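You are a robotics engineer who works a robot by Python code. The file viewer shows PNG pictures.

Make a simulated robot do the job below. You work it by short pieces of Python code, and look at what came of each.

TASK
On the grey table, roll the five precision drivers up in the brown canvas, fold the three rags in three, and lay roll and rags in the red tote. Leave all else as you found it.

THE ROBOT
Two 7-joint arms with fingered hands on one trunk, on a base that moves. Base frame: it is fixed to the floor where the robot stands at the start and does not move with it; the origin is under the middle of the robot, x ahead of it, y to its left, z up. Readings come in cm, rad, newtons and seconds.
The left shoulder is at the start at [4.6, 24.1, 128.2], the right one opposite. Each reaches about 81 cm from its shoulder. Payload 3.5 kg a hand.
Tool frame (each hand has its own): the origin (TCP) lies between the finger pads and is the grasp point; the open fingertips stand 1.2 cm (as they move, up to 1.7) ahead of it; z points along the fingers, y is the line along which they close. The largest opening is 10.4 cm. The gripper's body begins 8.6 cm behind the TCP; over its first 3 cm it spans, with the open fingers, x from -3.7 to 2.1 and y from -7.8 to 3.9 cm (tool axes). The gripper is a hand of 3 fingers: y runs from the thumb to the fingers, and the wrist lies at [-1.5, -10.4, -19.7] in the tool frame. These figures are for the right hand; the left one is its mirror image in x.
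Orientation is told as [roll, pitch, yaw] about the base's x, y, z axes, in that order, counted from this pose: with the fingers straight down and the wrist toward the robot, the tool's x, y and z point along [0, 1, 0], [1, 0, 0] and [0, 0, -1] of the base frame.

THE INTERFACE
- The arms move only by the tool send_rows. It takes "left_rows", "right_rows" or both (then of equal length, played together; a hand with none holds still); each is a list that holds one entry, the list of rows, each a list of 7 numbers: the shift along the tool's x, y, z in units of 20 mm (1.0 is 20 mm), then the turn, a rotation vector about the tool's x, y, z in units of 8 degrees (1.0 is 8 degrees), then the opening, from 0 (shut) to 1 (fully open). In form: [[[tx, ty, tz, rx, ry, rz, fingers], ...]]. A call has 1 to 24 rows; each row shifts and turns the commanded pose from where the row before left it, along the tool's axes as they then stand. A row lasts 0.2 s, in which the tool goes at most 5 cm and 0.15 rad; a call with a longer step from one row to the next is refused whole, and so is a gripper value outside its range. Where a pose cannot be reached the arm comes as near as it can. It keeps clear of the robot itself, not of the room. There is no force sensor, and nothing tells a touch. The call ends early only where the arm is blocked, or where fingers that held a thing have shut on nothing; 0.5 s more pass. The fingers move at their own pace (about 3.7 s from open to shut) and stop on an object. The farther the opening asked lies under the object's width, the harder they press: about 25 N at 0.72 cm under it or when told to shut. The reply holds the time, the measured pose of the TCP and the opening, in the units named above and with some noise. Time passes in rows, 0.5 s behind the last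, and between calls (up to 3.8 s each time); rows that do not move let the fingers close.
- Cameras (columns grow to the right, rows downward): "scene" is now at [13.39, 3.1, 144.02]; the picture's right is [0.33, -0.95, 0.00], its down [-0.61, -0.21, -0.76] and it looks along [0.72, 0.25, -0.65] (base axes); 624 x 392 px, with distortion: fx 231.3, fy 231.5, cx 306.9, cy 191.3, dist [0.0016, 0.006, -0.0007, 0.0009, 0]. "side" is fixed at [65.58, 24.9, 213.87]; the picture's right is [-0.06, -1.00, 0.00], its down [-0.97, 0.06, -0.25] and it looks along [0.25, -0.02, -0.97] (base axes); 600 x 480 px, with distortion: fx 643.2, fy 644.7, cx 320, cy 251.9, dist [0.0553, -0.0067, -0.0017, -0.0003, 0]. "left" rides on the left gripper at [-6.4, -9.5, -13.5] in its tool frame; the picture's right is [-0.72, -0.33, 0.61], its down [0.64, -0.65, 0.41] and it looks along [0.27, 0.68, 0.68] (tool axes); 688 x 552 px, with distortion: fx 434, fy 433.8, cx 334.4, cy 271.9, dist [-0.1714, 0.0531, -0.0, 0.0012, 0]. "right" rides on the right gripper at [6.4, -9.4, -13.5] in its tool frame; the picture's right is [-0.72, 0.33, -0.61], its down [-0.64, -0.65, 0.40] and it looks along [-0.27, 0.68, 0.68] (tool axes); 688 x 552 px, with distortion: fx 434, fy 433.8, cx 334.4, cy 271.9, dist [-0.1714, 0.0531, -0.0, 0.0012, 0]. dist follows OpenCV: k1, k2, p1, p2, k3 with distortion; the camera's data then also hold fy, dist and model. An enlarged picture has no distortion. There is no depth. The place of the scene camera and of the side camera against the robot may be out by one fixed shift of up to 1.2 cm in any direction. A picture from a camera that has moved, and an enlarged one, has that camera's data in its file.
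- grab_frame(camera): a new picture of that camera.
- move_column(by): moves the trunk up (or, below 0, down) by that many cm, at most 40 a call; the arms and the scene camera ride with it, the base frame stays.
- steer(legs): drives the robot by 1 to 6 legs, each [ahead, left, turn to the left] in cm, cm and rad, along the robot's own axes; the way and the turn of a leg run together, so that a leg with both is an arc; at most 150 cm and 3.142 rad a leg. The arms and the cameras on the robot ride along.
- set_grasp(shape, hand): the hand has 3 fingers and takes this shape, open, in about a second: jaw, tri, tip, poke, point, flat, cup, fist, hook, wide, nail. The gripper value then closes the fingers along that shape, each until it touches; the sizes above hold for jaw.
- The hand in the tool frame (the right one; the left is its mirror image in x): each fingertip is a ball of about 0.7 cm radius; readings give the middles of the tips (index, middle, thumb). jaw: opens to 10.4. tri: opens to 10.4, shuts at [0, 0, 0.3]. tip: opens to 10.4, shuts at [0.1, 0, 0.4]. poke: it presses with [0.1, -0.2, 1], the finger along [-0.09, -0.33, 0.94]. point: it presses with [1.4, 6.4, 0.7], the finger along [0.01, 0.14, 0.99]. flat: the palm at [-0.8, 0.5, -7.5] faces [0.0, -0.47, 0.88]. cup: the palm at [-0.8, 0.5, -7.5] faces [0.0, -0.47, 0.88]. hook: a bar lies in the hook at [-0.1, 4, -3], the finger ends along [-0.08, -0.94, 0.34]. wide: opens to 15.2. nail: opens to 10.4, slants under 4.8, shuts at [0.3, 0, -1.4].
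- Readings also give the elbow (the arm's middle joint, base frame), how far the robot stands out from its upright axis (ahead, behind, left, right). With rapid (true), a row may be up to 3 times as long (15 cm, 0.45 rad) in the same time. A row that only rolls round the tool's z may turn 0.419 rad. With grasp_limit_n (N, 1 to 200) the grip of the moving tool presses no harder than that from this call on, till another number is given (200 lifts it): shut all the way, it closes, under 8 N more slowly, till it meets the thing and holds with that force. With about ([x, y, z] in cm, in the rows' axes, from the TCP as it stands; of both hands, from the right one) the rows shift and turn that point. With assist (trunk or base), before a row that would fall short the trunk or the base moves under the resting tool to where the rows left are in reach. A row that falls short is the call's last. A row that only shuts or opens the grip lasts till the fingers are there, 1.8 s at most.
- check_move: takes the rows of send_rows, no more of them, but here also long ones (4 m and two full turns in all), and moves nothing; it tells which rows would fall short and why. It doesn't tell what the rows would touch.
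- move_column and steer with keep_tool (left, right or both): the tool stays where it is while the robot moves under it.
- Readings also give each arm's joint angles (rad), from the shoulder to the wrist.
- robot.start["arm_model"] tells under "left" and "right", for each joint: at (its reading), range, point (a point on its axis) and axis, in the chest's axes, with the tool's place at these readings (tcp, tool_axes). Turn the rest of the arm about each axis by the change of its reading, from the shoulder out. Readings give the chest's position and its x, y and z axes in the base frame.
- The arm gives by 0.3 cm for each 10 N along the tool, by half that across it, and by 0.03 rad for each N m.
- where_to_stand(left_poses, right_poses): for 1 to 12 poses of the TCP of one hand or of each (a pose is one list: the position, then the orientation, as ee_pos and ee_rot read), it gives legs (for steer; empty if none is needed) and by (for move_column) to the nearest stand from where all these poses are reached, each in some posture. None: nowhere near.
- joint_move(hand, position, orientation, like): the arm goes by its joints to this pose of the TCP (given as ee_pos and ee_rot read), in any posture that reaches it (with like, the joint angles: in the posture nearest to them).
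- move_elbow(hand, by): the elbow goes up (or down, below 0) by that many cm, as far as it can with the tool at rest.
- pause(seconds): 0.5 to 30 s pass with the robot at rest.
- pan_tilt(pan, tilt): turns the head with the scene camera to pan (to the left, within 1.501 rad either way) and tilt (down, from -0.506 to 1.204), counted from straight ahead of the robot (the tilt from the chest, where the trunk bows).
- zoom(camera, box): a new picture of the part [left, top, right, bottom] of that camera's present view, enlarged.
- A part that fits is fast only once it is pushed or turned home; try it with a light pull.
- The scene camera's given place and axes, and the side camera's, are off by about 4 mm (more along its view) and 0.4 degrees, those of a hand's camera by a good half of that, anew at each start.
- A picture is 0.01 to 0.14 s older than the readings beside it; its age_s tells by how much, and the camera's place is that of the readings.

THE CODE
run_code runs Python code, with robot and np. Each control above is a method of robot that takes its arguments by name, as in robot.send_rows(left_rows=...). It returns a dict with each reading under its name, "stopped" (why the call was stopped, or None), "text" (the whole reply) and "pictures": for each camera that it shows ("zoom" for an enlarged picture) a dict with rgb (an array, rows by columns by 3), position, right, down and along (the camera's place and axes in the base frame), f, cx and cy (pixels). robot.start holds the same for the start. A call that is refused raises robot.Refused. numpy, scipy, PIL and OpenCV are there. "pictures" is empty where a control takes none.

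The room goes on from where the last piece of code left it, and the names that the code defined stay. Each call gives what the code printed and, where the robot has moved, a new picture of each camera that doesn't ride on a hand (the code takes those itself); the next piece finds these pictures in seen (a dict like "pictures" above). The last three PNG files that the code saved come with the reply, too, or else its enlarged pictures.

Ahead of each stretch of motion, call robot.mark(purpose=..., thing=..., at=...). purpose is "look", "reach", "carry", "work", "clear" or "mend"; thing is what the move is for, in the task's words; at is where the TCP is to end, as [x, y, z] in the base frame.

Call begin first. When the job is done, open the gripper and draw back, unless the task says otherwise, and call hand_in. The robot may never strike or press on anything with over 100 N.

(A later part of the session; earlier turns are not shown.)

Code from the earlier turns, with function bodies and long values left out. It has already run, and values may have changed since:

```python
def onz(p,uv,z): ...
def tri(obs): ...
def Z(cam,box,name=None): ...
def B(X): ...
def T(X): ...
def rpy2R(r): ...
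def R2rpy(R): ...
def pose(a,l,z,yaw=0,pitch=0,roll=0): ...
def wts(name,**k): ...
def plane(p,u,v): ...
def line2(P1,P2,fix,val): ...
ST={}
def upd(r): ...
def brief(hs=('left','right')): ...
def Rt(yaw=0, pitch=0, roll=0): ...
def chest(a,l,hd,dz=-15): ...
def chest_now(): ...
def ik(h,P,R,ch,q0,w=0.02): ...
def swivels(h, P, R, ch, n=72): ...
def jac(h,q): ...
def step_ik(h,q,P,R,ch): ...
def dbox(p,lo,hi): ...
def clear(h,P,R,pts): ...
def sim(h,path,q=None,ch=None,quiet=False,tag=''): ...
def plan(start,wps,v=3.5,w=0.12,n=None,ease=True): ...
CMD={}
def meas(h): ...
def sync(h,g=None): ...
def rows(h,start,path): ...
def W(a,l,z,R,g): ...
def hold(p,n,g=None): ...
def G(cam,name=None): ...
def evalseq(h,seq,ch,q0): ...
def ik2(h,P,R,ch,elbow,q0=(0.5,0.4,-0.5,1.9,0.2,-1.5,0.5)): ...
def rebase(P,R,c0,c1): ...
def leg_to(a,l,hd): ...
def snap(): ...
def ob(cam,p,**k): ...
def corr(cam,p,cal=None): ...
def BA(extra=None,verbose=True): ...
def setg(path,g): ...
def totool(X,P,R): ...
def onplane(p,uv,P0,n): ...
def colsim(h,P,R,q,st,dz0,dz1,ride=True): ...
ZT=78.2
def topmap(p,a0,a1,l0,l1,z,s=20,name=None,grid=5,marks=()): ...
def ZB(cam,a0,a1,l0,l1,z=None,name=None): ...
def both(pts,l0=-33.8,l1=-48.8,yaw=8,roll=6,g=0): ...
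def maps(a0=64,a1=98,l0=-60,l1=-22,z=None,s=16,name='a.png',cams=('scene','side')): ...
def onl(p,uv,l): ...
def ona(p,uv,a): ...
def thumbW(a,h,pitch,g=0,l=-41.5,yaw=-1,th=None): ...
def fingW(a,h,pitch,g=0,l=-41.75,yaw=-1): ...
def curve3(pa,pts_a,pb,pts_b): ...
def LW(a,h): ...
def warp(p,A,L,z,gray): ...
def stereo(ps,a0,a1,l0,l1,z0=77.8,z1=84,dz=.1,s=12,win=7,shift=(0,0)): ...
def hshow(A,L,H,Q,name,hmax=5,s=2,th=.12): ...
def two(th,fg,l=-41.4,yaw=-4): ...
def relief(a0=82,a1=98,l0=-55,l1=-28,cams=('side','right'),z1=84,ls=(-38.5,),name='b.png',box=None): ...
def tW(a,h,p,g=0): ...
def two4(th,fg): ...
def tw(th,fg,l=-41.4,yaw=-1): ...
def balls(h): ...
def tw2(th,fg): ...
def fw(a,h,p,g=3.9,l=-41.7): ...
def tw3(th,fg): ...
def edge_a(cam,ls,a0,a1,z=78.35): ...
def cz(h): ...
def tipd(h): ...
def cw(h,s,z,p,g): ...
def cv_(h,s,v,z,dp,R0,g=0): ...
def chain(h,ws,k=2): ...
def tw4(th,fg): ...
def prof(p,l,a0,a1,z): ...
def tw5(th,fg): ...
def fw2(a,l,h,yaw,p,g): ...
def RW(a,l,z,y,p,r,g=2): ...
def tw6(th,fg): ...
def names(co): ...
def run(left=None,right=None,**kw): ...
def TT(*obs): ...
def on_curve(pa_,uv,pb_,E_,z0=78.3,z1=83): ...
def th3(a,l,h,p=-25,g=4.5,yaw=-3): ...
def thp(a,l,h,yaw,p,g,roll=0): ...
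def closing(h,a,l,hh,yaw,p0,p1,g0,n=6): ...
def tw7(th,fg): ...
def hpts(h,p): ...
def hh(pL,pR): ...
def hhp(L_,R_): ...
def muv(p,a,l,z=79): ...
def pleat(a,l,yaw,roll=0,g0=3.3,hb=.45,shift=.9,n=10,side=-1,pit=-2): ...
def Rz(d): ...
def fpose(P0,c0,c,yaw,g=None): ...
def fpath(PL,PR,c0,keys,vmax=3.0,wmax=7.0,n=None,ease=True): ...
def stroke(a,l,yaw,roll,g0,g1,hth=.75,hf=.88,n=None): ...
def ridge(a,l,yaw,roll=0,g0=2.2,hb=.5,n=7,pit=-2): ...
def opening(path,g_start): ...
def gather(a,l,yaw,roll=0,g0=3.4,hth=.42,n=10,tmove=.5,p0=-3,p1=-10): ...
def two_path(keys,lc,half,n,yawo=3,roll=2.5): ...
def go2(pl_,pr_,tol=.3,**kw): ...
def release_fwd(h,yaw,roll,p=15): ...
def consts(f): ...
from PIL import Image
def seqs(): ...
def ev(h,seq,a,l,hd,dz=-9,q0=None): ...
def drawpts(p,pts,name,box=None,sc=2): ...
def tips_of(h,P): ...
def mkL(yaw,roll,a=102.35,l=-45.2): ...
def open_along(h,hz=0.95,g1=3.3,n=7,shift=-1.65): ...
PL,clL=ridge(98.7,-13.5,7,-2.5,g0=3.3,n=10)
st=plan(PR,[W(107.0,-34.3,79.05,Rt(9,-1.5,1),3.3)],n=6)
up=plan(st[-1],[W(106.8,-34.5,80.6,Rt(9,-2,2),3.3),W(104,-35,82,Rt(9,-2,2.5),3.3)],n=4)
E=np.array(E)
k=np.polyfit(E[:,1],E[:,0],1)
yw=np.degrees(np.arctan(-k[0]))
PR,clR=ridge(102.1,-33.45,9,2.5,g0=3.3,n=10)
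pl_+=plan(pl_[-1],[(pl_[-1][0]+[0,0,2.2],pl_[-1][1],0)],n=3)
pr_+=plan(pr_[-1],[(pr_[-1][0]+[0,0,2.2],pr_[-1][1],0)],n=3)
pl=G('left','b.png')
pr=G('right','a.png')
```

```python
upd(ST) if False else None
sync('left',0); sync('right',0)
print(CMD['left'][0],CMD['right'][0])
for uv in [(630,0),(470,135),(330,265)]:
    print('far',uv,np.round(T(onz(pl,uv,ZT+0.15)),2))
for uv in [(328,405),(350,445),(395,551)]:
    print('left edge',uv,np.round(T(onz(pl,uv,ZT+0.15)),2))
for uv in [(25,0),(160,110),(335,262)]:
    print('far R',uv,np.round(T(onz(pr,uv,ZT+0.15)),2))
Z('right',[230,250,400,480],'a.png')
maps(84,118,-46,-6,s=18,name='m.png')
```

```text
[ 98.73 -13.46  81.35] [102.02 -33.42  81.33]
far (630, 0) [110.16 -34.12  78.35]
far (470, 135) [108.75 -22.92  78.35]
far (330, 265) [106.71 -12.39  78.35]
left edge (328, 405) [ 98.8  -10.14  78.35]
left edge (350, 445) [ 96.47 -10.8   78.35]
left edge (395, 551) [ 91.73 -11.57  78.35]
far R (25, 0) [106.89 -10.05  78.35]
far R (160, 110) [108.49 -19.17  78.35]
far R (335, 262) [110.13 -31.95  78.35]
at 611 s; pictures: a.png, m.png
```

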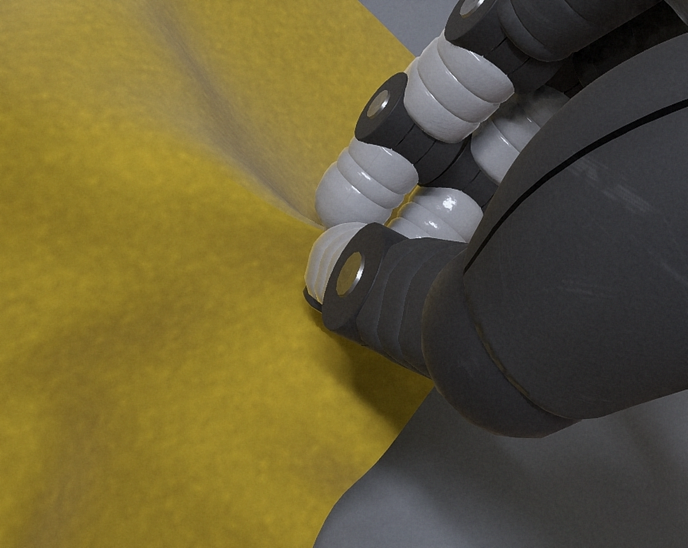

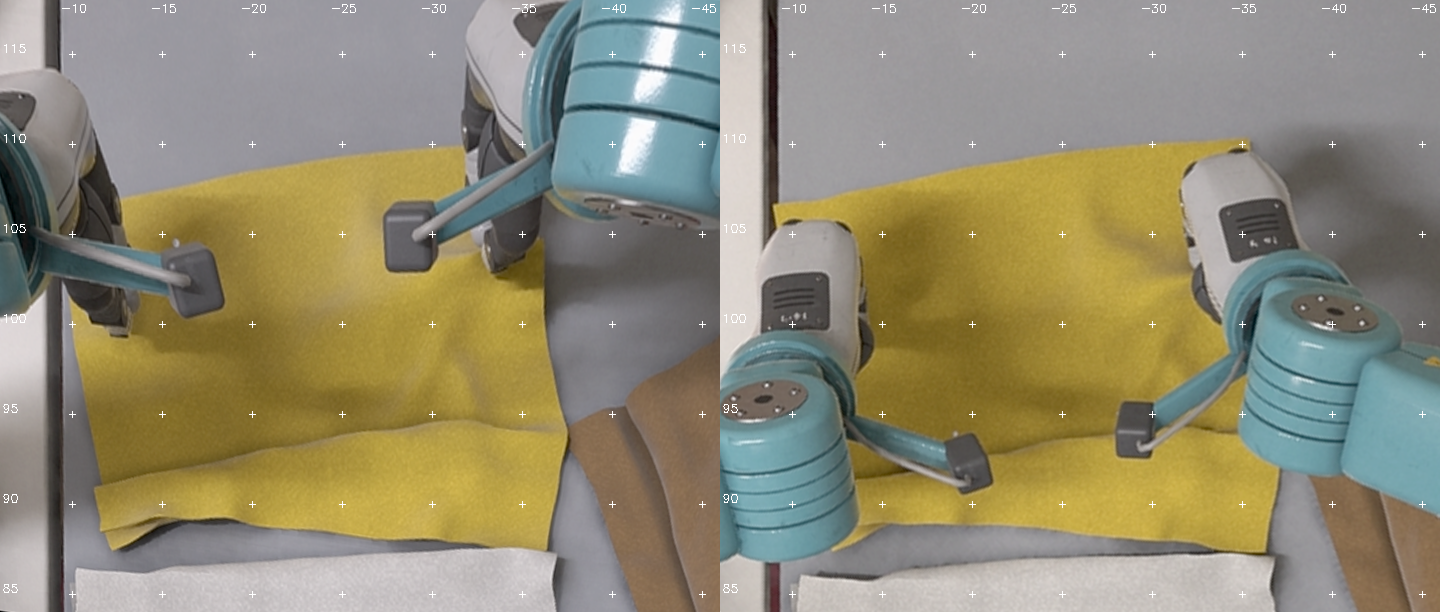

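```python
robot.mark(purpose='mend',thing='yellow rag',at=B([98.65,-13.4,79.0]).tolist())
g0=4.4
PL,clL=ridge(98.65,-13.2,8,-2.5,g0=g0,hb=0.40,n=13)
PR,clR=ridge(102.05,-33.6,9,2.5,g0=g0,hb=0.40,n=13)
def reopen(h,P,n=8):
    s=CMD[h]; out=[]
    for i in range(1,n+1):
        f=i/n; pos=s[0]+(P[0]-s[0])*f; pos[2]=s[0][2]+(P[0][2]+1.0-s[0][2])*f
        out.append((pos,P[1] if i>1 else s[1],min(P[2],0.55*i+0.3)))
    out+=[(P[0]+[0,0,0.4],P[1],P[2]),P,P]
    return out
pl_=reopen('left',PL); pr_=reopen('right',PR)
go2(pl_,pr_); print(balls('left'),balls('right'))
go2(clL[:7],clR[:7],grasp_limit_n=8); brief(); print(balls('left'),balls('right'))
pl=G('left','b.png'); pr=G('right','a.png')
```

```text
right 11 rows err 0.01 lim 0.55(j2) {'wall': 19.5, 'back': 27.1, 'table': 11.7, 'tote': 16.9} q [ 1.4   0.15 -1.85  1.3   0.65 -0.83  1.32] el [ 77. -59. 109.]
 left 11 rows err 0.01 lim 0.54(j4) {'wall': 62.1, 'back': 31.1, 'table': 11.7, 'tote': 38.1} q [ 1.03  0.84 -1.45  1.92  0.31 -1.27  1.61] el [ 77.  13. 105.]
hh (4.4, 8, 8)
left at [ 98.65 -13.22  79.26] err [-0.   -0.02  0.31] rot [-0.  -0.  -0.1] w 4.44
right at [102.01 -33.62  79.32] err [-0.04 -0.02  0.37] rot [ 0.2  0.  -0.1] w 4.37
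[5.94 6.08] [5.94 5.99]
[[101.55, -13.49, 0.79], [101.39, -11.65, 0.72], [95.61, -13.51, 0.75]] [[104.74, -32.56, 0.84], [104.99, -34.27, 0.73], [99.01, -34.1, 0.78]]
 right 7 rows err 0.00 lim 0.55(j2) {'wall': 20.1, 'back': 27.1, 'table': 11.7, 'tote': 16.8} q [ 1.39  0.15 -1.84  1.29  0.65 -0.83  1.31] el [ 77. -59. 109.]
 left 7 rows err 0.00 lim 0.60(j4) {'wall': 62.3, 'back': 31.2, 'table': 11.7, 'tote': 38.1} q [ 1.02  0.84 -1.44  1.91  0.31 -1.27  1.6 ] el [ 77.  13. 105.]
hh (4.7, 8, 8)
left at [ 98.63 -13.19  79.14] err [-0.02  0.01  0.19] rot [ 0.1  0.  -0.1] w 1.78
right at [102.04 -33.57  79.13] err [-0.01  0.03  0.18] rot [ 0.1 -0.2 -0.1] w 1.81
[2.49 3.17] [2.18 2.87]
left T [ 98.63 -13.19  79.14] rpy [-2.4 -2.   7.9] w 1.78 elbow [ 77.  13. 105.] q [1.028, 0.841, -1.443, 1.923, 0.314, -1.281, 1.599] tips [[-0.59, 1.21, 0.32], [1.08, 1.69, 0.37], [-0.13, -1.23, 0.16]]
right T [102.04 -33.57  79.13] rpy [ 2.6 -2.2  8.9] w 1.81 elbow [ 77. -59. 109.] q [1.396, 0.155, -1.836, 1.302, 0.641, -0.84, 1.314] tips [[0.53, 1.08, 0.26], [-1.11, 1.56, 0.26], [0.08, -1.05, 0.09]]
t 616.9 base [ 46.   -27.26] -9.2 chest [ 50.6  -28.34 119.38] bow 7.9 out [62.0, 24.0, 51.0, 33.0] stopped None
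[[99.92, -13.62, 0.69], [100.17, -11.91, 0.58], [97.43, -13.5, 0.74]] [[103.03, -32.86, 0.74], [103.76, -34.41, 0.68], [101.0, -33.65, 0.8]]
at 617 s; pictures: scene, side, b.png, a.png
```

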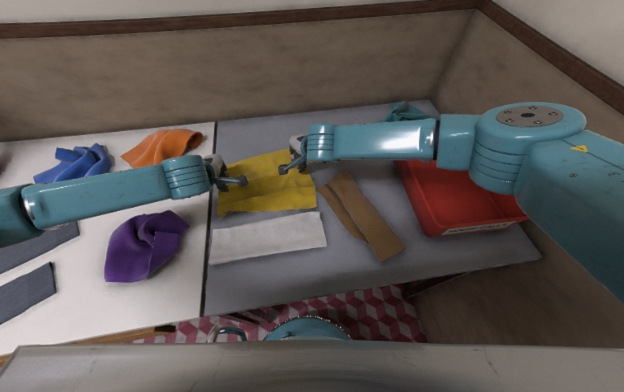

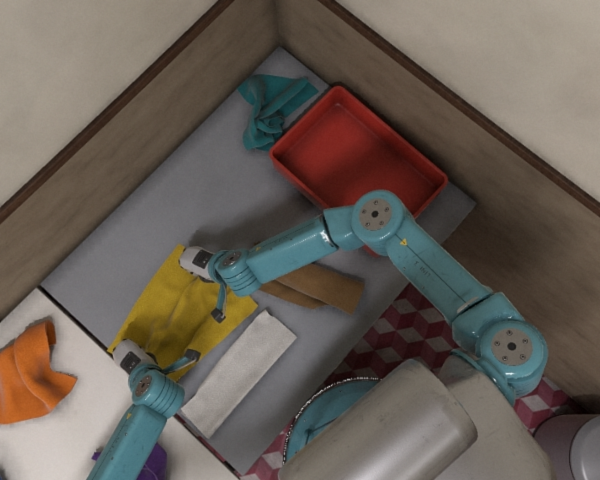

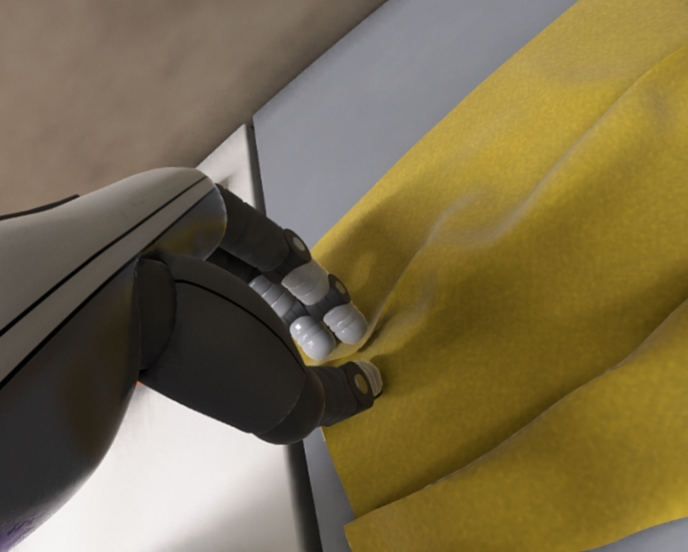

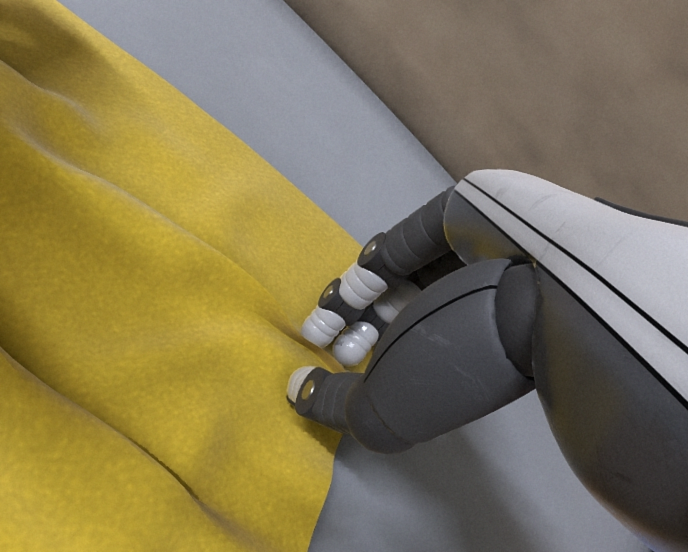

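```python
pl_=clL[7:]+hold(clL[-1],1); pr_=clR[7:]+hold(clR[-1],1)
pl_+=plan(pl_[-1],[(pl_[-1][0]+[0,0,2.5],pl_[-1][1],0)],n=4)
pr_+=plan(pr_[-1],[(pr_[-1][0]+[0,0,2.5],pr_[-1][1],0)],n=4)
go2(pl_,pr_,grasp_limit_n=8); brief()
pl=G('left','b.png'); pr=G('right','a.png')
maps(84,118,-46,-6,s=18,name='m.png')
```

```text
right 11 rows err 0.01 lim 0.55(j2) {'wall': 19.3, 'back': 27.1, 'table': 11.7, 'tote': 16.8} q [ 1.44  0.18 -1.82  1.36  0.68 -0.88  1.3 ] el [ 77. -59. 111.]
 left 11 rows err 0.01 lim 0.54(j4) {'wall': 62.3, 'back': 31.2, 'table': 11.7, 'tote': 38.1} q [ 1.06  0.86 -1.42  1.98  0.36 -1.32  1.58] el [ 77.  13. 106.]
hh (4.7, 8, 8)
left at [ 98.62 -13.19  81.5 ] err [-0.03  0.01  0.05] rot [ 0.1  0.  -0.1] w 0.63
right at [102.01 -33.64  81.43] err [-0.04 -0.04 -0.02] rot [ 0.1 -0.1 -0.2] w 0.74
[1.5  1.63] [1.56 2.02]
left T [ 98.62 -13.19  81.5 ] rpy [-2.4 -2.   7.9] w 0.63 elbow [ 77.  13. 106.] q [1.058, 0.864, -1.414, 1.981, 0.36, -1.33, 1.573] tips [[-0.5, 0.79, 0.37], [1.06, 0.69, 0.3], [0.05, -0.58, 0.1]]
right T [102.01 -33.64  81.43] rpy [ 2.6 -2.1  8.8] w 0.74 elbow [ 77. -60. 110.] q [1.436, 0.18, -1.812, 1.365, 0.675, -0.887, 1.3] tips [[0.46, 0.7, 0.24], [-1.11, 0.89, 0.23], [0.01, -0.79, 0.09]]
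t 620.3 base [ 46.   -27.26] -9.2 chest [ 50.66 -28.33 119.37] bow 7.9 out [62.0, 24.0, 52.0, 34.0] stopped None
at 620 s; pictures: scene, side, b.png, a.png, m.png
```

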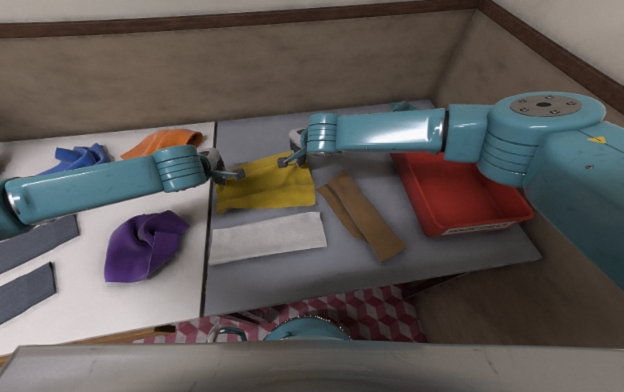

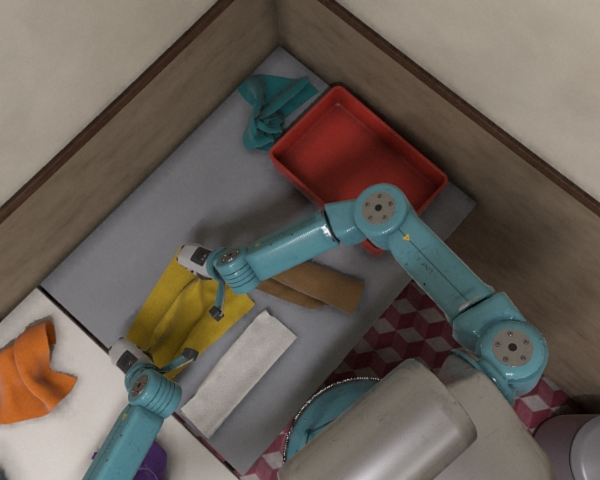

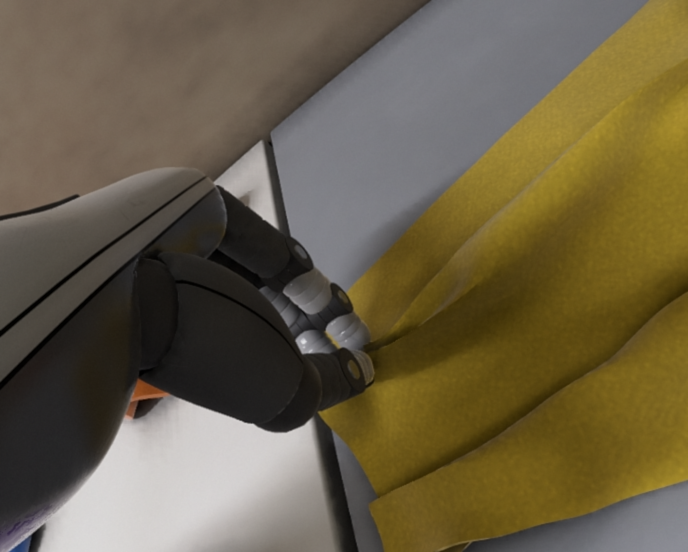

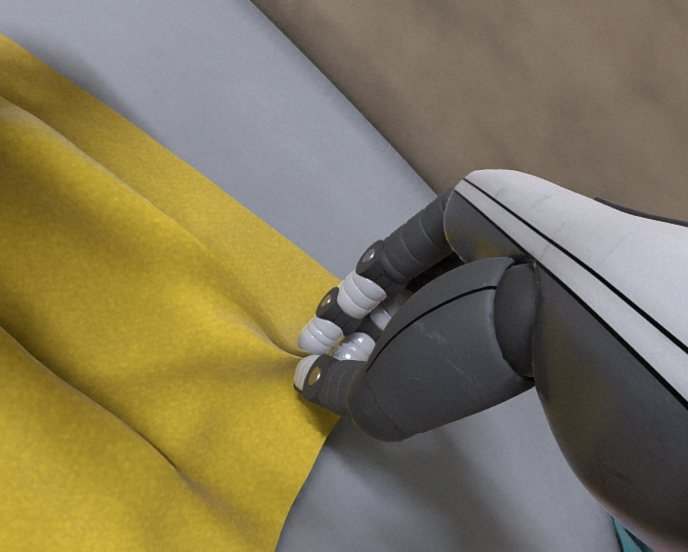

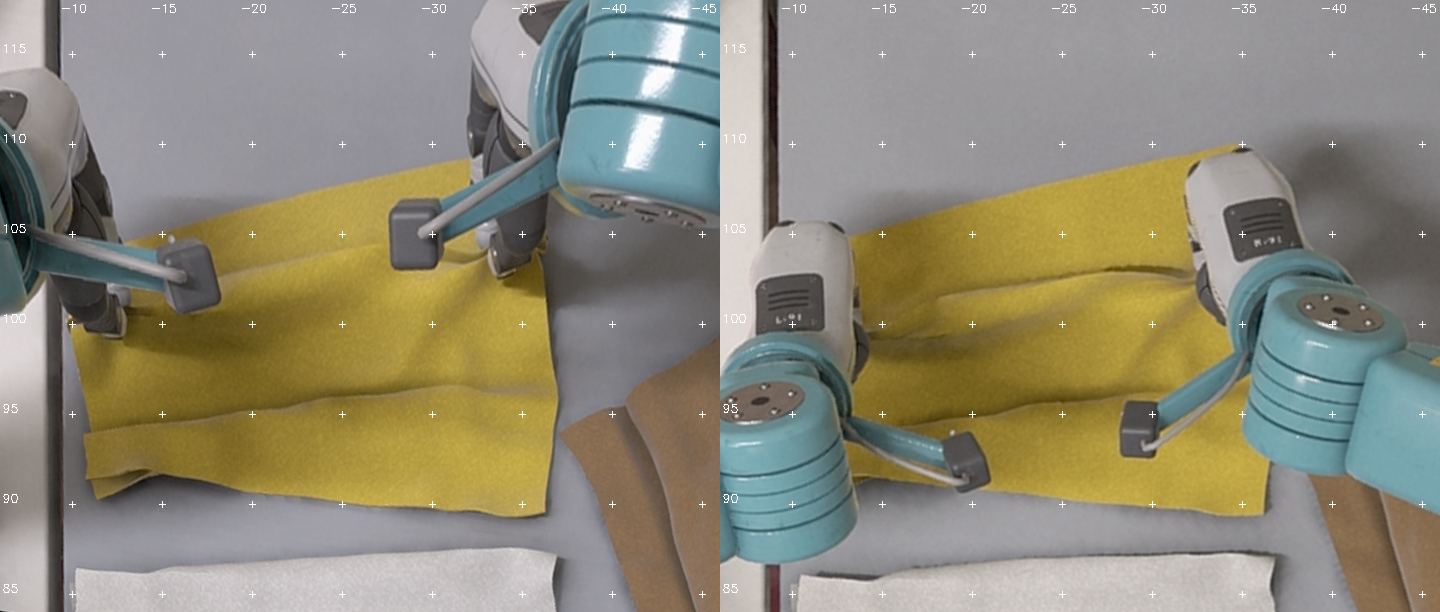

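```python
robot.mark(purpose='work',thing='yellow rag',at=B([101.5,-13.2,98.7]).tolist())
n=14
pl_=plan(CMD['left'],[W(99,-13.2,88,Rt(5,-2,-2.5),0),W(101.5,-13.2,98.9,Rt(-1,-2,-2.5),0)],n=n)
pr_=plan(CMD['right'],[W(101.5,-33.7,88,Rt(7,-2,2.5),0),W(101.5,-33.8,98.9,Rt(1,-2,2.5),0)],n=n)
go2(pl_,pr_); brief()
pl=G('left','b.png'); pr=G('right','a.png')
zs=ZB('scene',92,110,-42,-5,z=89,name='c.png')
```

```text
right 14 rows err 0.02 lim 0.59(j2) {'wall': 17.4, 'back': 27.2, 'table': 14.8, 'tote': 18.6} q [ 1.74  0.23 -1.64  1.6   0.96 -1.25  1.33] el [ 78. -61. 120.]
 left 14 rows err 0.01 lim 0.40(j4) {'wall': 62.3, 'back': 28.1, 'table': 14.9, 'tote': 38.8} q [ 1.4   0.94 -1.23  2.08  0.83 -1.46  1.23] el [ 79.  15. 114.]
hh (4.7, 8, 8)
left at [101.55 -13.2   98.97] err [ 0.05 -0.    0.07] rot [ 0.1 -0.   0. ] w 0.63
right at [101.5  -33.8   98.88] err [-0.    0.   -0.02] rot [ 0.1 -0.   0. ] w 0.74
[1.5  1.63] [1.56 2.02]
left T [101.55 -13.2   98.97] rpy [-2.4 -2.  -1. ] w 0.63 elbow [ 79.  15. 114.] q [1.41, 0.946, -1.239, 2.073, 0.833, -1.456, 1.232] tips [[-0.5, 0.79, 0.37], [1.06, 0.69, 0.3], [0.05, -0.58, 0.1]]
right T [101.5  -33.8   98.88] rpy [ 2.6 -2.   1. ] w 0.74 elbow [ 78. -61. 120.] q [1.747, 0.232, -1.649, 1.597, 0.962, -1.239, 1.333] tips [[0.46, 0.7, 0.24], [-1.11, 0.89, 0.23], [0.01, -0.79, 0.09]]
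t 623.5 base [ 46.   -27.26] -9.2 chest [ 50.66 -28.33 119.37] bow 7.9 out [61.0, 24.0, 54.0, 34.0] stopped None
at 624 s; pictures: scene, side, b.png, a.png, c.png
```

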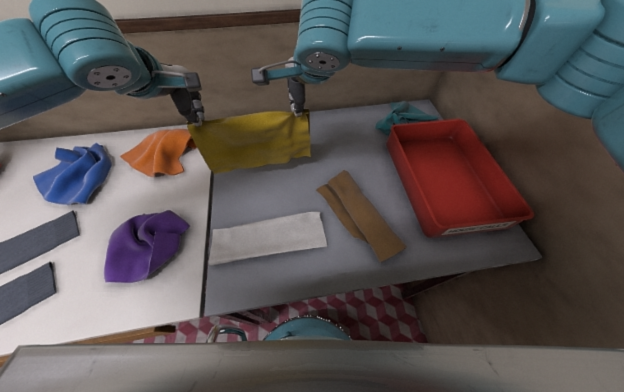

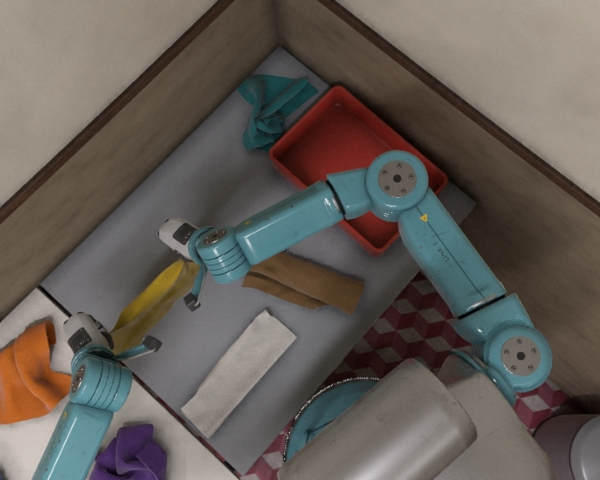

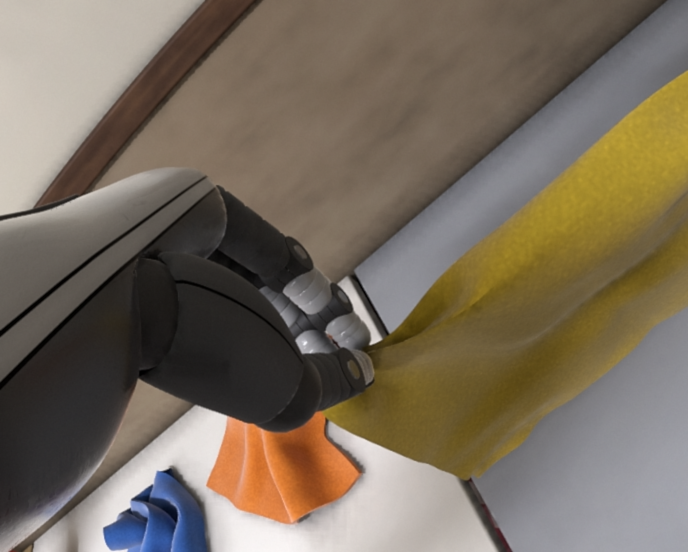

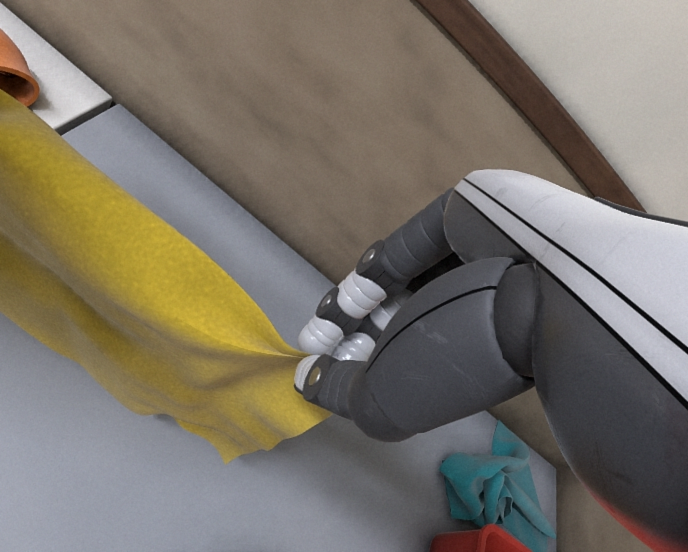

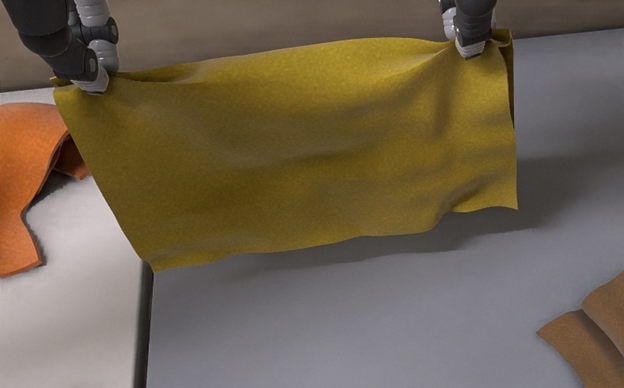

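```python
print('BR',TT((pr,(225,463)),(zs,(518,209))))
print('BL',TT((pl,(470,480)),(zs,(153,271))))
zr=Z('right',[150,370,350,500],'a.png'); zl=Z('left',[300,380,560,520],'b.png')
z2=ZB('scene',96,106,-42,-28,z=91,name='c.png')
```

```text
BR [100.61 -36.79   6.22]
BL [ 98.72 -11.41   6.44]
at 625 s; pictures: a.png, b.png, c.png
```

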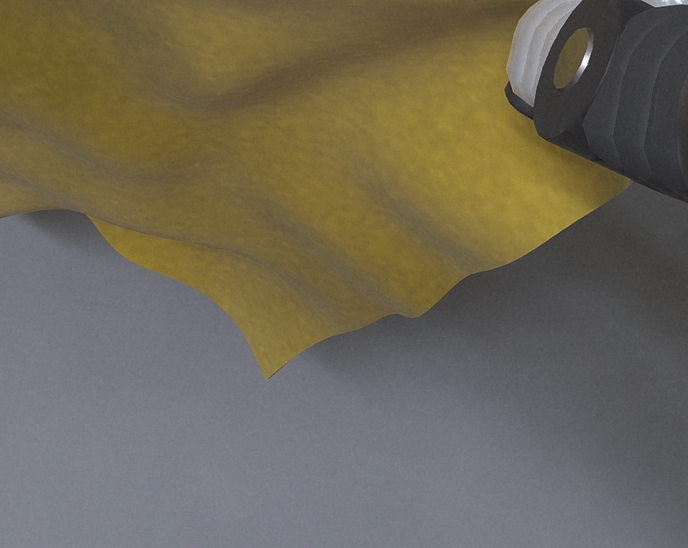

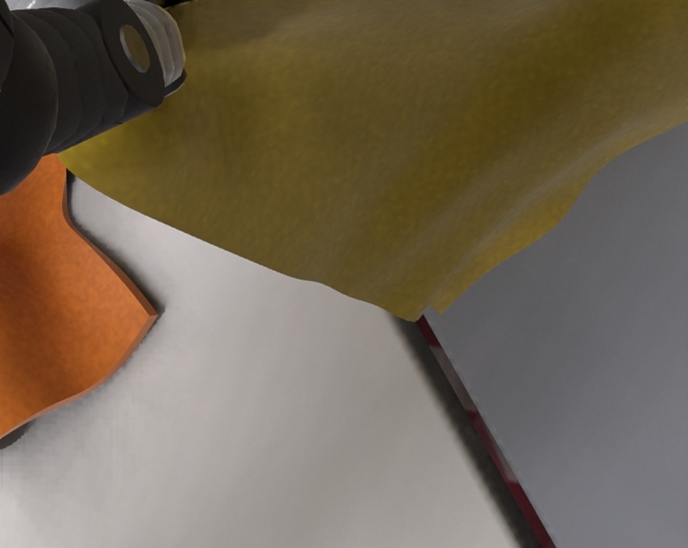

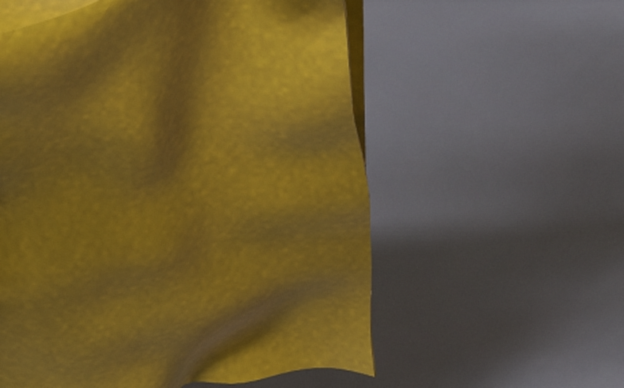

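```python
robot.mark(purpose='work',thing='yellow rag',at=B([87.8,-13.2,86.5]).tolist())
keys=[(103,17.2,-2),(101.2,14.1,-2),(98,12.4,-2),(94,10.5,-1),(90.3,9.0,0),(87.8,8.3,0)]
n=16
pl_=plan(CMD['left'],[W(a+0.3,-13.2,ZT+h,Rt(-1,p,-2.5),0) for a,h,p in keys],n=n)
pr_=plan(CMD['right'],[W(a,-33.8,ZT+h,Rt(1,p,2.5),0) for a,h,p in keys],n=n)
go2(pl_,pr_); brief()
pl=G('left','b.png'); pr=G('right','a.png')
maps(80,108,-44,-4,s=18,name='m.png')
```

```text
right 16 rows err 0.01 lim 0.47(j4) {'wall': 15.3, 'back': 26.6, 'table': 19.5, 'tote': 20.9} q [ 1.51  0.31 -1.84  2.04  0.59 -1.4   1.75] el [ 76. -64. 113.]
 left 16 rows err 0.02 lim 0.08(j4) {'wall': 63.8, 'back': 26.3, 'table': 19.5, 'tote': 41.6} q [ 1.05  1.04 -1.44  2.44  0.38 -1.48  1.58] el [ 75.  17. 109.]
hh (4.8, 8, 8)
left at [ 88.15 -13.21  86.59] err [ 0.05 -0.01  0.09] rot [-0.1  0.   0.1] w 0.63
right at [ 87.8  -33.78  86.55] err [0.   0.02 0.05] rot [0. 0. 0.] w 0.74
[1.5  1.63] [1.56 2.02]
left T [ 88.15 -13.21  86.59] rpy [-2.6  0.  -0.9] w 0.63 elbow [ 74.  17. 108.] q [1.044, 1.038, -1.424, 2.435, 0.384, -1.484, 1.576] tips [[-0.5, 0.79, 0.37], [1.06, 0.69, 0.3], [0.05, -0.58, 0.1]]
right T [ 87.8  -33.78  86.55] rpy [2.5 0.  1. ] w 0.74 elbow [ 76. -63. 113.] q [1.52, 0.311, -1.847, 2.042, 0.595, -1.395, 1.758] tips [[0.46, 0.7, 0.24], [-1.11, 0.89, 0.23], [0.01, -0.79, 0.09]]
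t 628.2 base [ 46.   -27.26] -9.2 chest [ 50.65 -28.33 119.4 ] bow 7.9 out [48.0, 24.0, 55.0, 37.0] stopped None
at 628 s; pictures: scene, side, b.png, a.png, m.png
```

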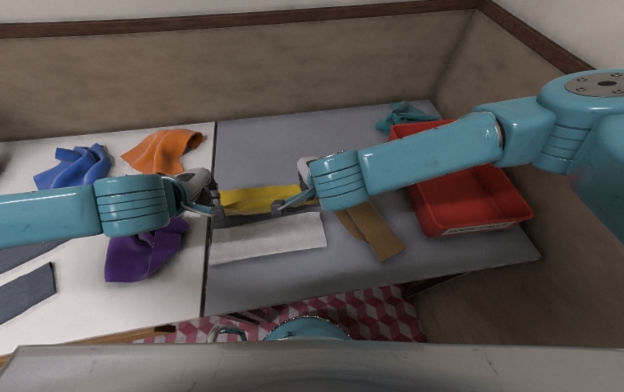

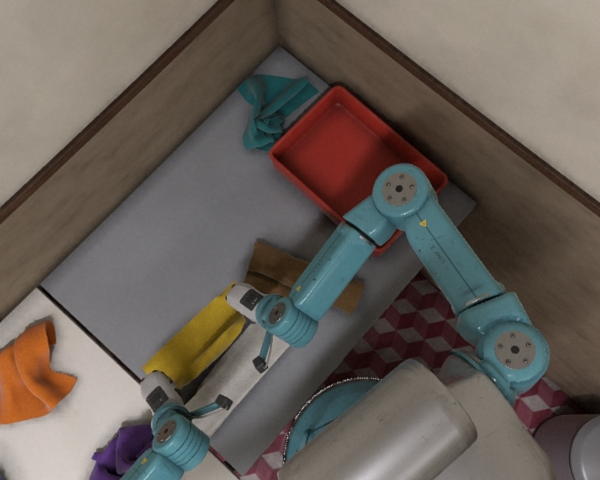

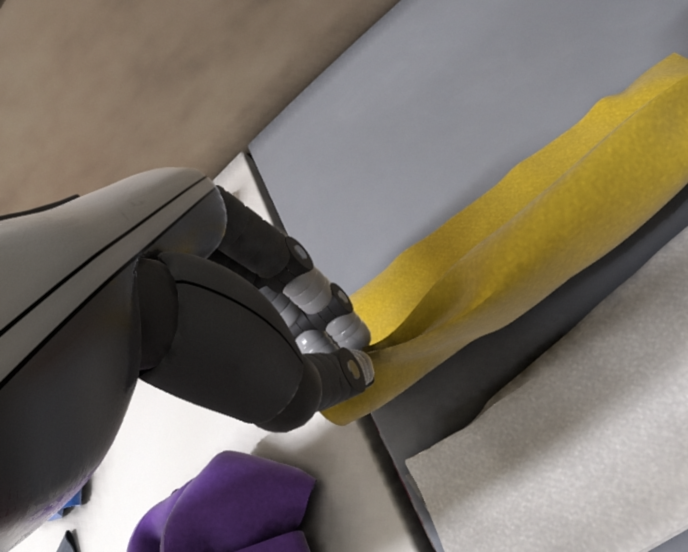

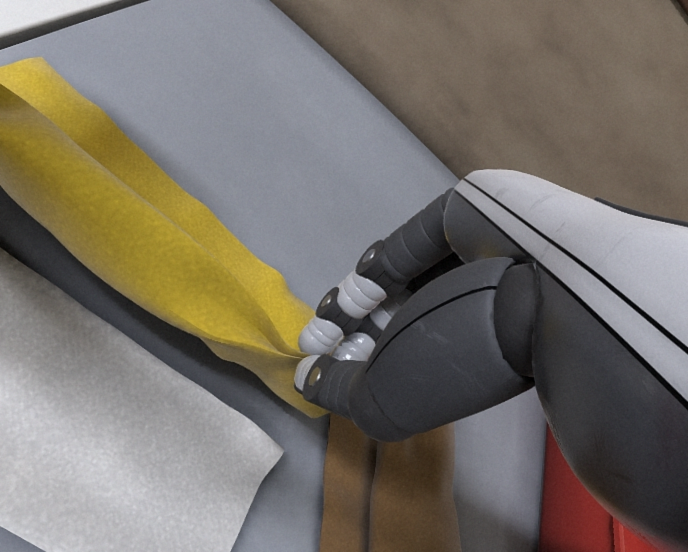

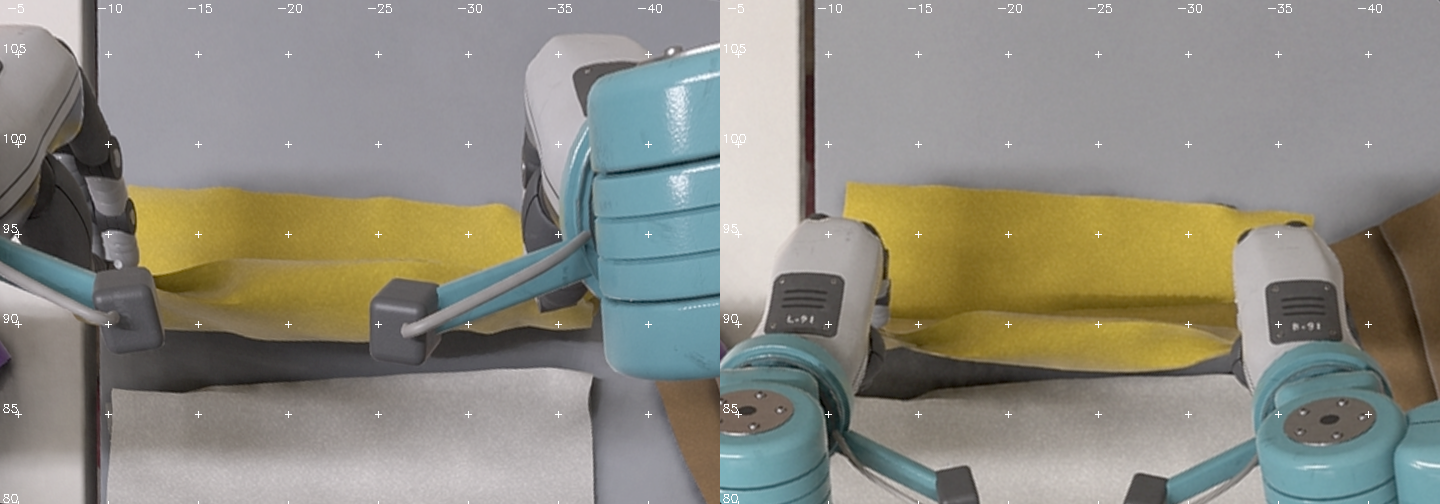

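```python
ZB('side',85,100,-40,-8,name='c.png')
im=Image.open('c.png'); im.resize((im.width*2,im.height*2),Image.LANCZOS).save('c.png')
Z('right',[0,30,340,420],'a.png'); Z('left',[330,30,688,430],'b.png')
```

```text
at 628 s; pictures: c.png, a.png, b.png
```

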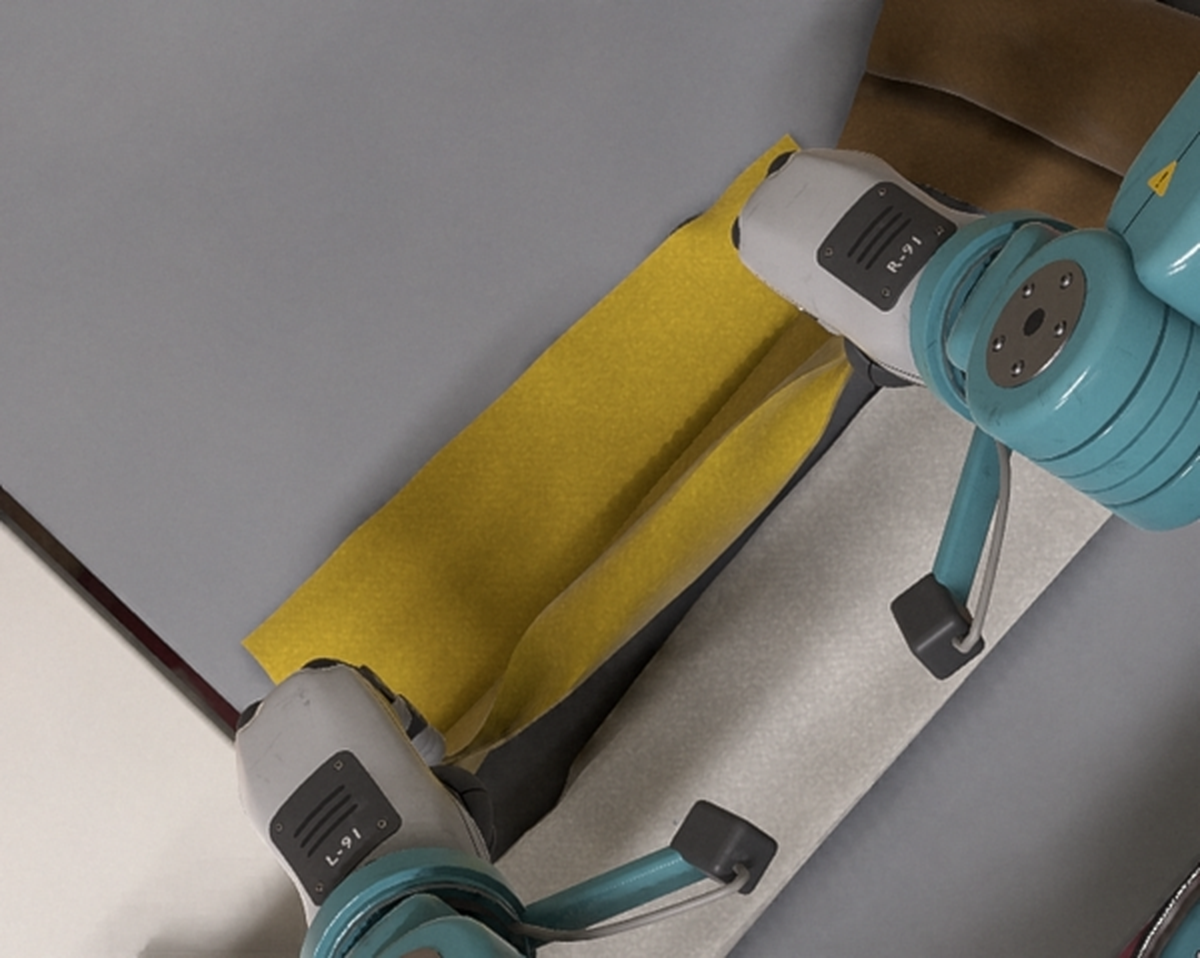

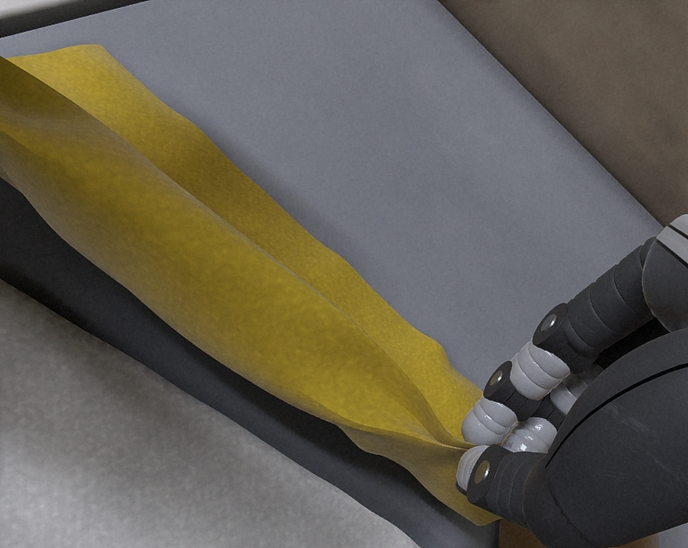

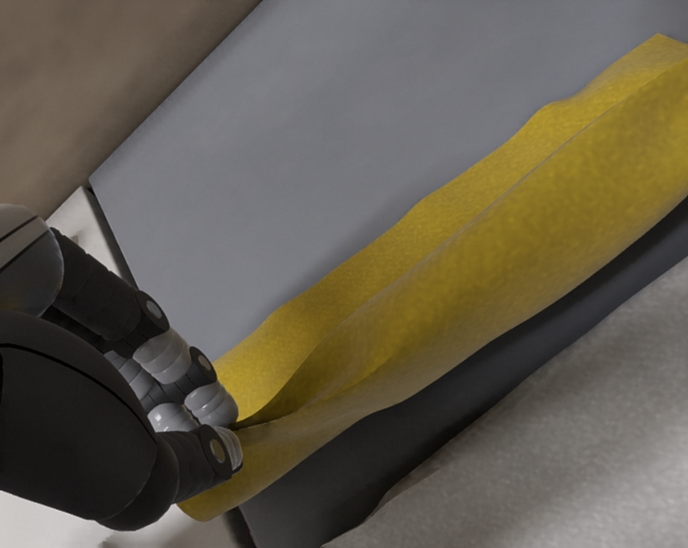

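```python
robot.mark(purpose='work',thing='yellow rag',at=B([97.6,-13.2,79.85]).tolist())
keys=[(-6.8,8.5,2),(-4.3,7.7,6),(-1.9,5.6,10),(-0.6,3.3,13),(-0.1,1.65,15)]
n=14
pl_=plan(CMD['left'],[W(97.7+a,-13.4,ZT+h,Rt(-3,p,-2.5),0) for a,h,p in keys],n=n)
pr_=plan(CMD['right'],[W(96.3+a,-33.9,ZT+h,Rt(-1,p,2.5),0) for a,h,p in keys],n=n)
go2(pl_,pr_); brief()
pl=G('left','b.png'); pr=G('right','a.png')
maps(80,108,-44,-4,s=18,name='m.png')
for x in release_fwd('left',-3,-2.5): print(np.round(x[0],2),x[2])
```

```text
right 14 rows err 0.01 lim 0.49(j4) {'wall': 15.4, 'back': 28.8, 'table': 14.2, 'tote': 19.0} q [ 1.44  0.15 -1.8   1.36  0.98 -1.09  1.3 ] el [ 77. -59. 110.]
 left 14 rows err 0.02 lim 0.09(j4) {'wall': 63.7, 'back': 27.2, 'table': 14.2, 'tote': 40.2} q [ 1.13  0.84 -1.4   1.79  0.8  -1.19  1.17] el [ 78.  12. 107.]
hh (4.6, 8, 8)
left at [ 97.59 -13.41  79.9 ] err [-0.01 -0.01  0.05] rot [-0.  -0.3  0. ] w 0.63
right at [ 96.2  -33.92  79.89] err [ 0.   -0.02  0.04] rot [ 0.1 -0.2  0.1] w 0.74
[1.5  1.63] [1.56 2.02]
left T [ 97.59 -13.41  79.9 ] rpy [-2.5 14.7 -3. ] w 0.63 elbow [ 78.  13. 107.] q [1.124, 0.845, -1.393, 1.796, 0.792, -1.194, 1.175] tips [[-0.5, 0.79, 0.37], [1.06, 0.69, 0.3], [0.05, -0.58, 0.1]]
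right T [ 96.2  -33.92  79.89] rpy [ 2.6 14.8 -0.9] w 0.74 elbow [ 77. -59. 110.] q [1.431, 0.152, -1.785, 1.367, 0.967, -1.098, 1.299] tips [[0.46, 0.7, 0.24], [-1.11, 0.89, 0.23], [0.01, -0.79, 0.09]]
t 631.7 base [ 46.   -27.26] -9.2 chest [ 50.64 -28.33 119.46] bow 7.9 out [57.0, 24.0, 52.0, 33.0] stopped None
[ 97.95 -13.42  79.95] 1.2
[ 98.3  -13.44  80.15] 1.75
[ 98.8  -13.46  80.65] 2.3
[ 99.4  -13.49  81.65] 2.85
[100.2  -13.54  83.15] 3.3
[101.2  -13.59  84.85] 3.3
at 632 s; pictures: scene, side, b.png, a.png, m.png
```

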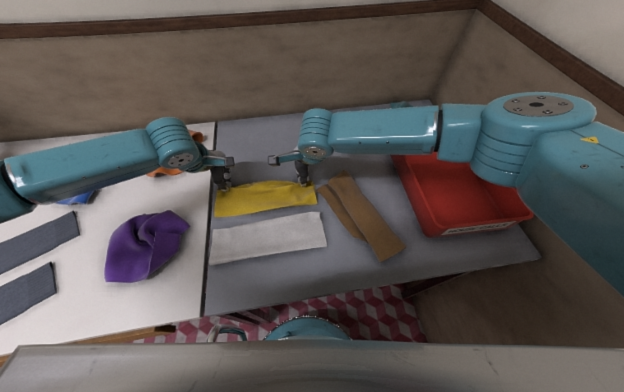

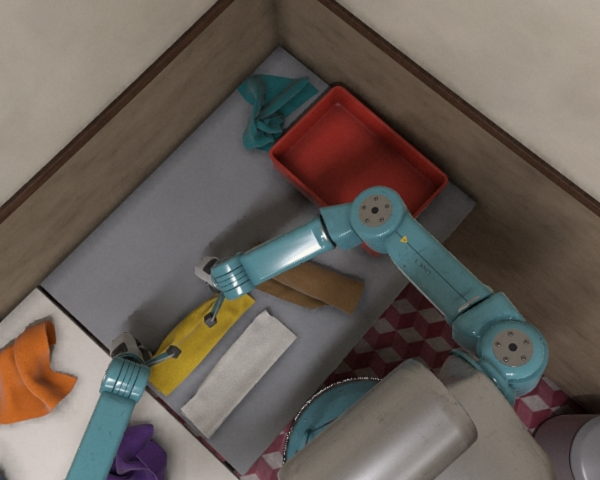

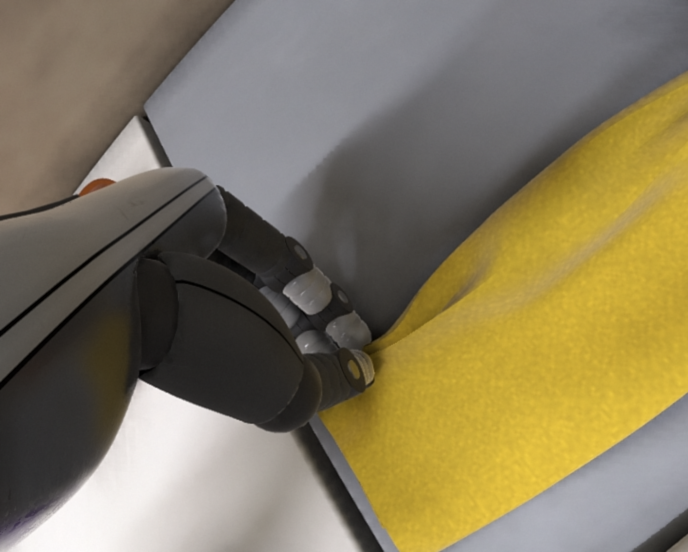

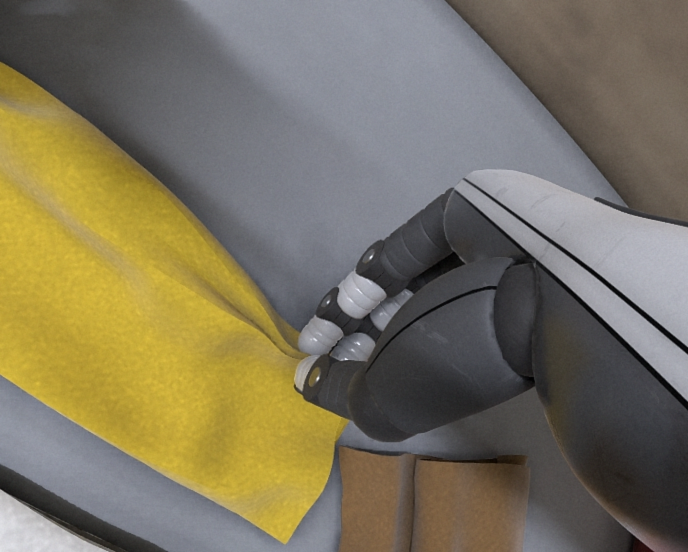

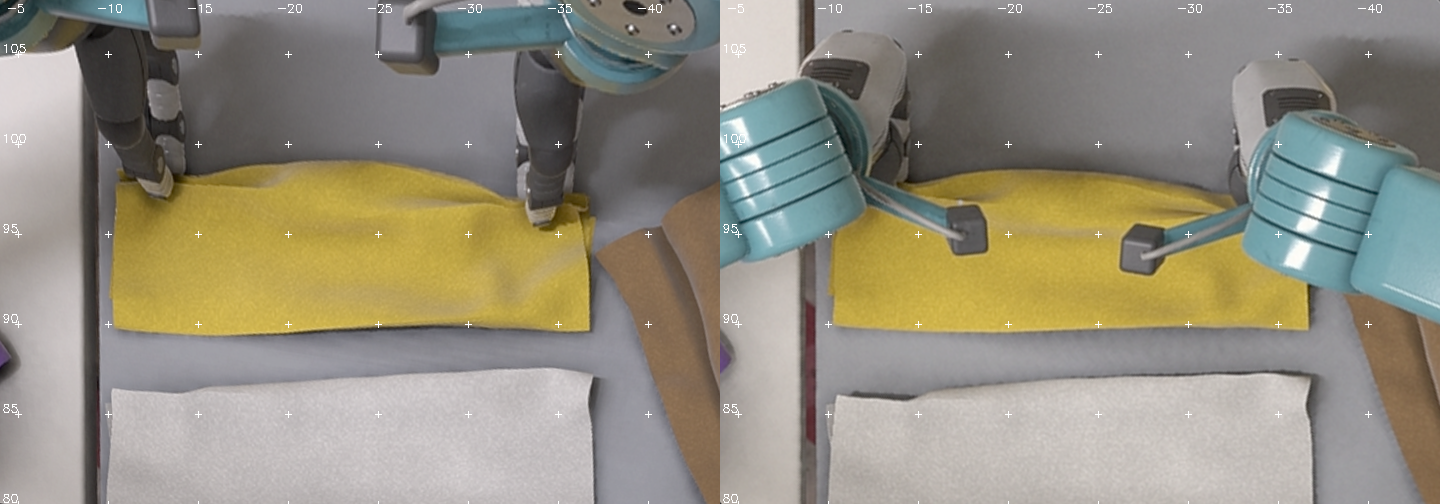

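```python
robot.mark(purpose='clear',thing='yellow rag',at=B([101.2,-13.6,84.9]).tolist())
pl_=release_fwd('left',-3,-2.5); pr_=release_fwd('right',-1,2.5)
go2(pl_,pr_); brief()
pl=G('left','b.png'); pr=G('right','a.png')
maps(80,108,-44,-4,s=18,name='m.png')
```

```text
right 6 rows err 0.01 lim 0.54(j2) {'wall': 18.3, 'back': 28.4, 'table': 14.3, 'tote': 18.9} q [ 1.49  0.21 -1.81  1.57  0.6  -1.13  1.56] el [ 77. -60. 112.]
 left 6 rows err 0.01 lim 0.55(j4) {'wall': 63.7, 'back': 26.9, 'table': 14.3, 'tote': 40.2} q [ 1.12  0.91 -1.37  1.97  0.45 -1.18  1.35] el [ 77.  14. 108.]
hh (4.6, 8, 8)
left at [101.18 -13.6   84.94] err [-0.02 -0.01  0.09] rot [-0.  -0.1 -0.1] w 3.26
right at [ 99.88 -33.98  84.92] err [ 0.08 -0.01  0.07] rot [0.1 0.2 0.1] w 3.26
[4.78 4.82] [4.87 4.9 ]
left T [101.18 -13.6   84.94] rpy [-2.5 -4.1 -3.1] w 3.26 elbow [ 77.  14. 108.] q [1.126, 0.915, -1.377, 1.972, 0.452, -1.178, 1.349] tips [[-0.54, 2.36, 0.39], [1.1, 2.27, 0.38], [-0.09, -2.4, 0.28]]
right T [ 99.88 -33.98  84.92] rpy [ 2.6 -3.8 -0.9] w 3.26 elbow [ 77. -61. 112.] q [1.501, 0.208, -1.819, 1.567, 0.613, -1.124, 1.564] tips [[0.68, 2.37, 0.32], [-1.11, 2.32, 0.4], [-0.01, -2.45, 0.28]]
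t 633.4 base [ 46.   -27.26] -9.2 chest [ 50.67 -28.34 119.37] bow 7.9 out [60.0, 24.0, 53.0, 34.0] stopped None
at 633 s; pictures: scene, side, b.png, a.png, m.png
```

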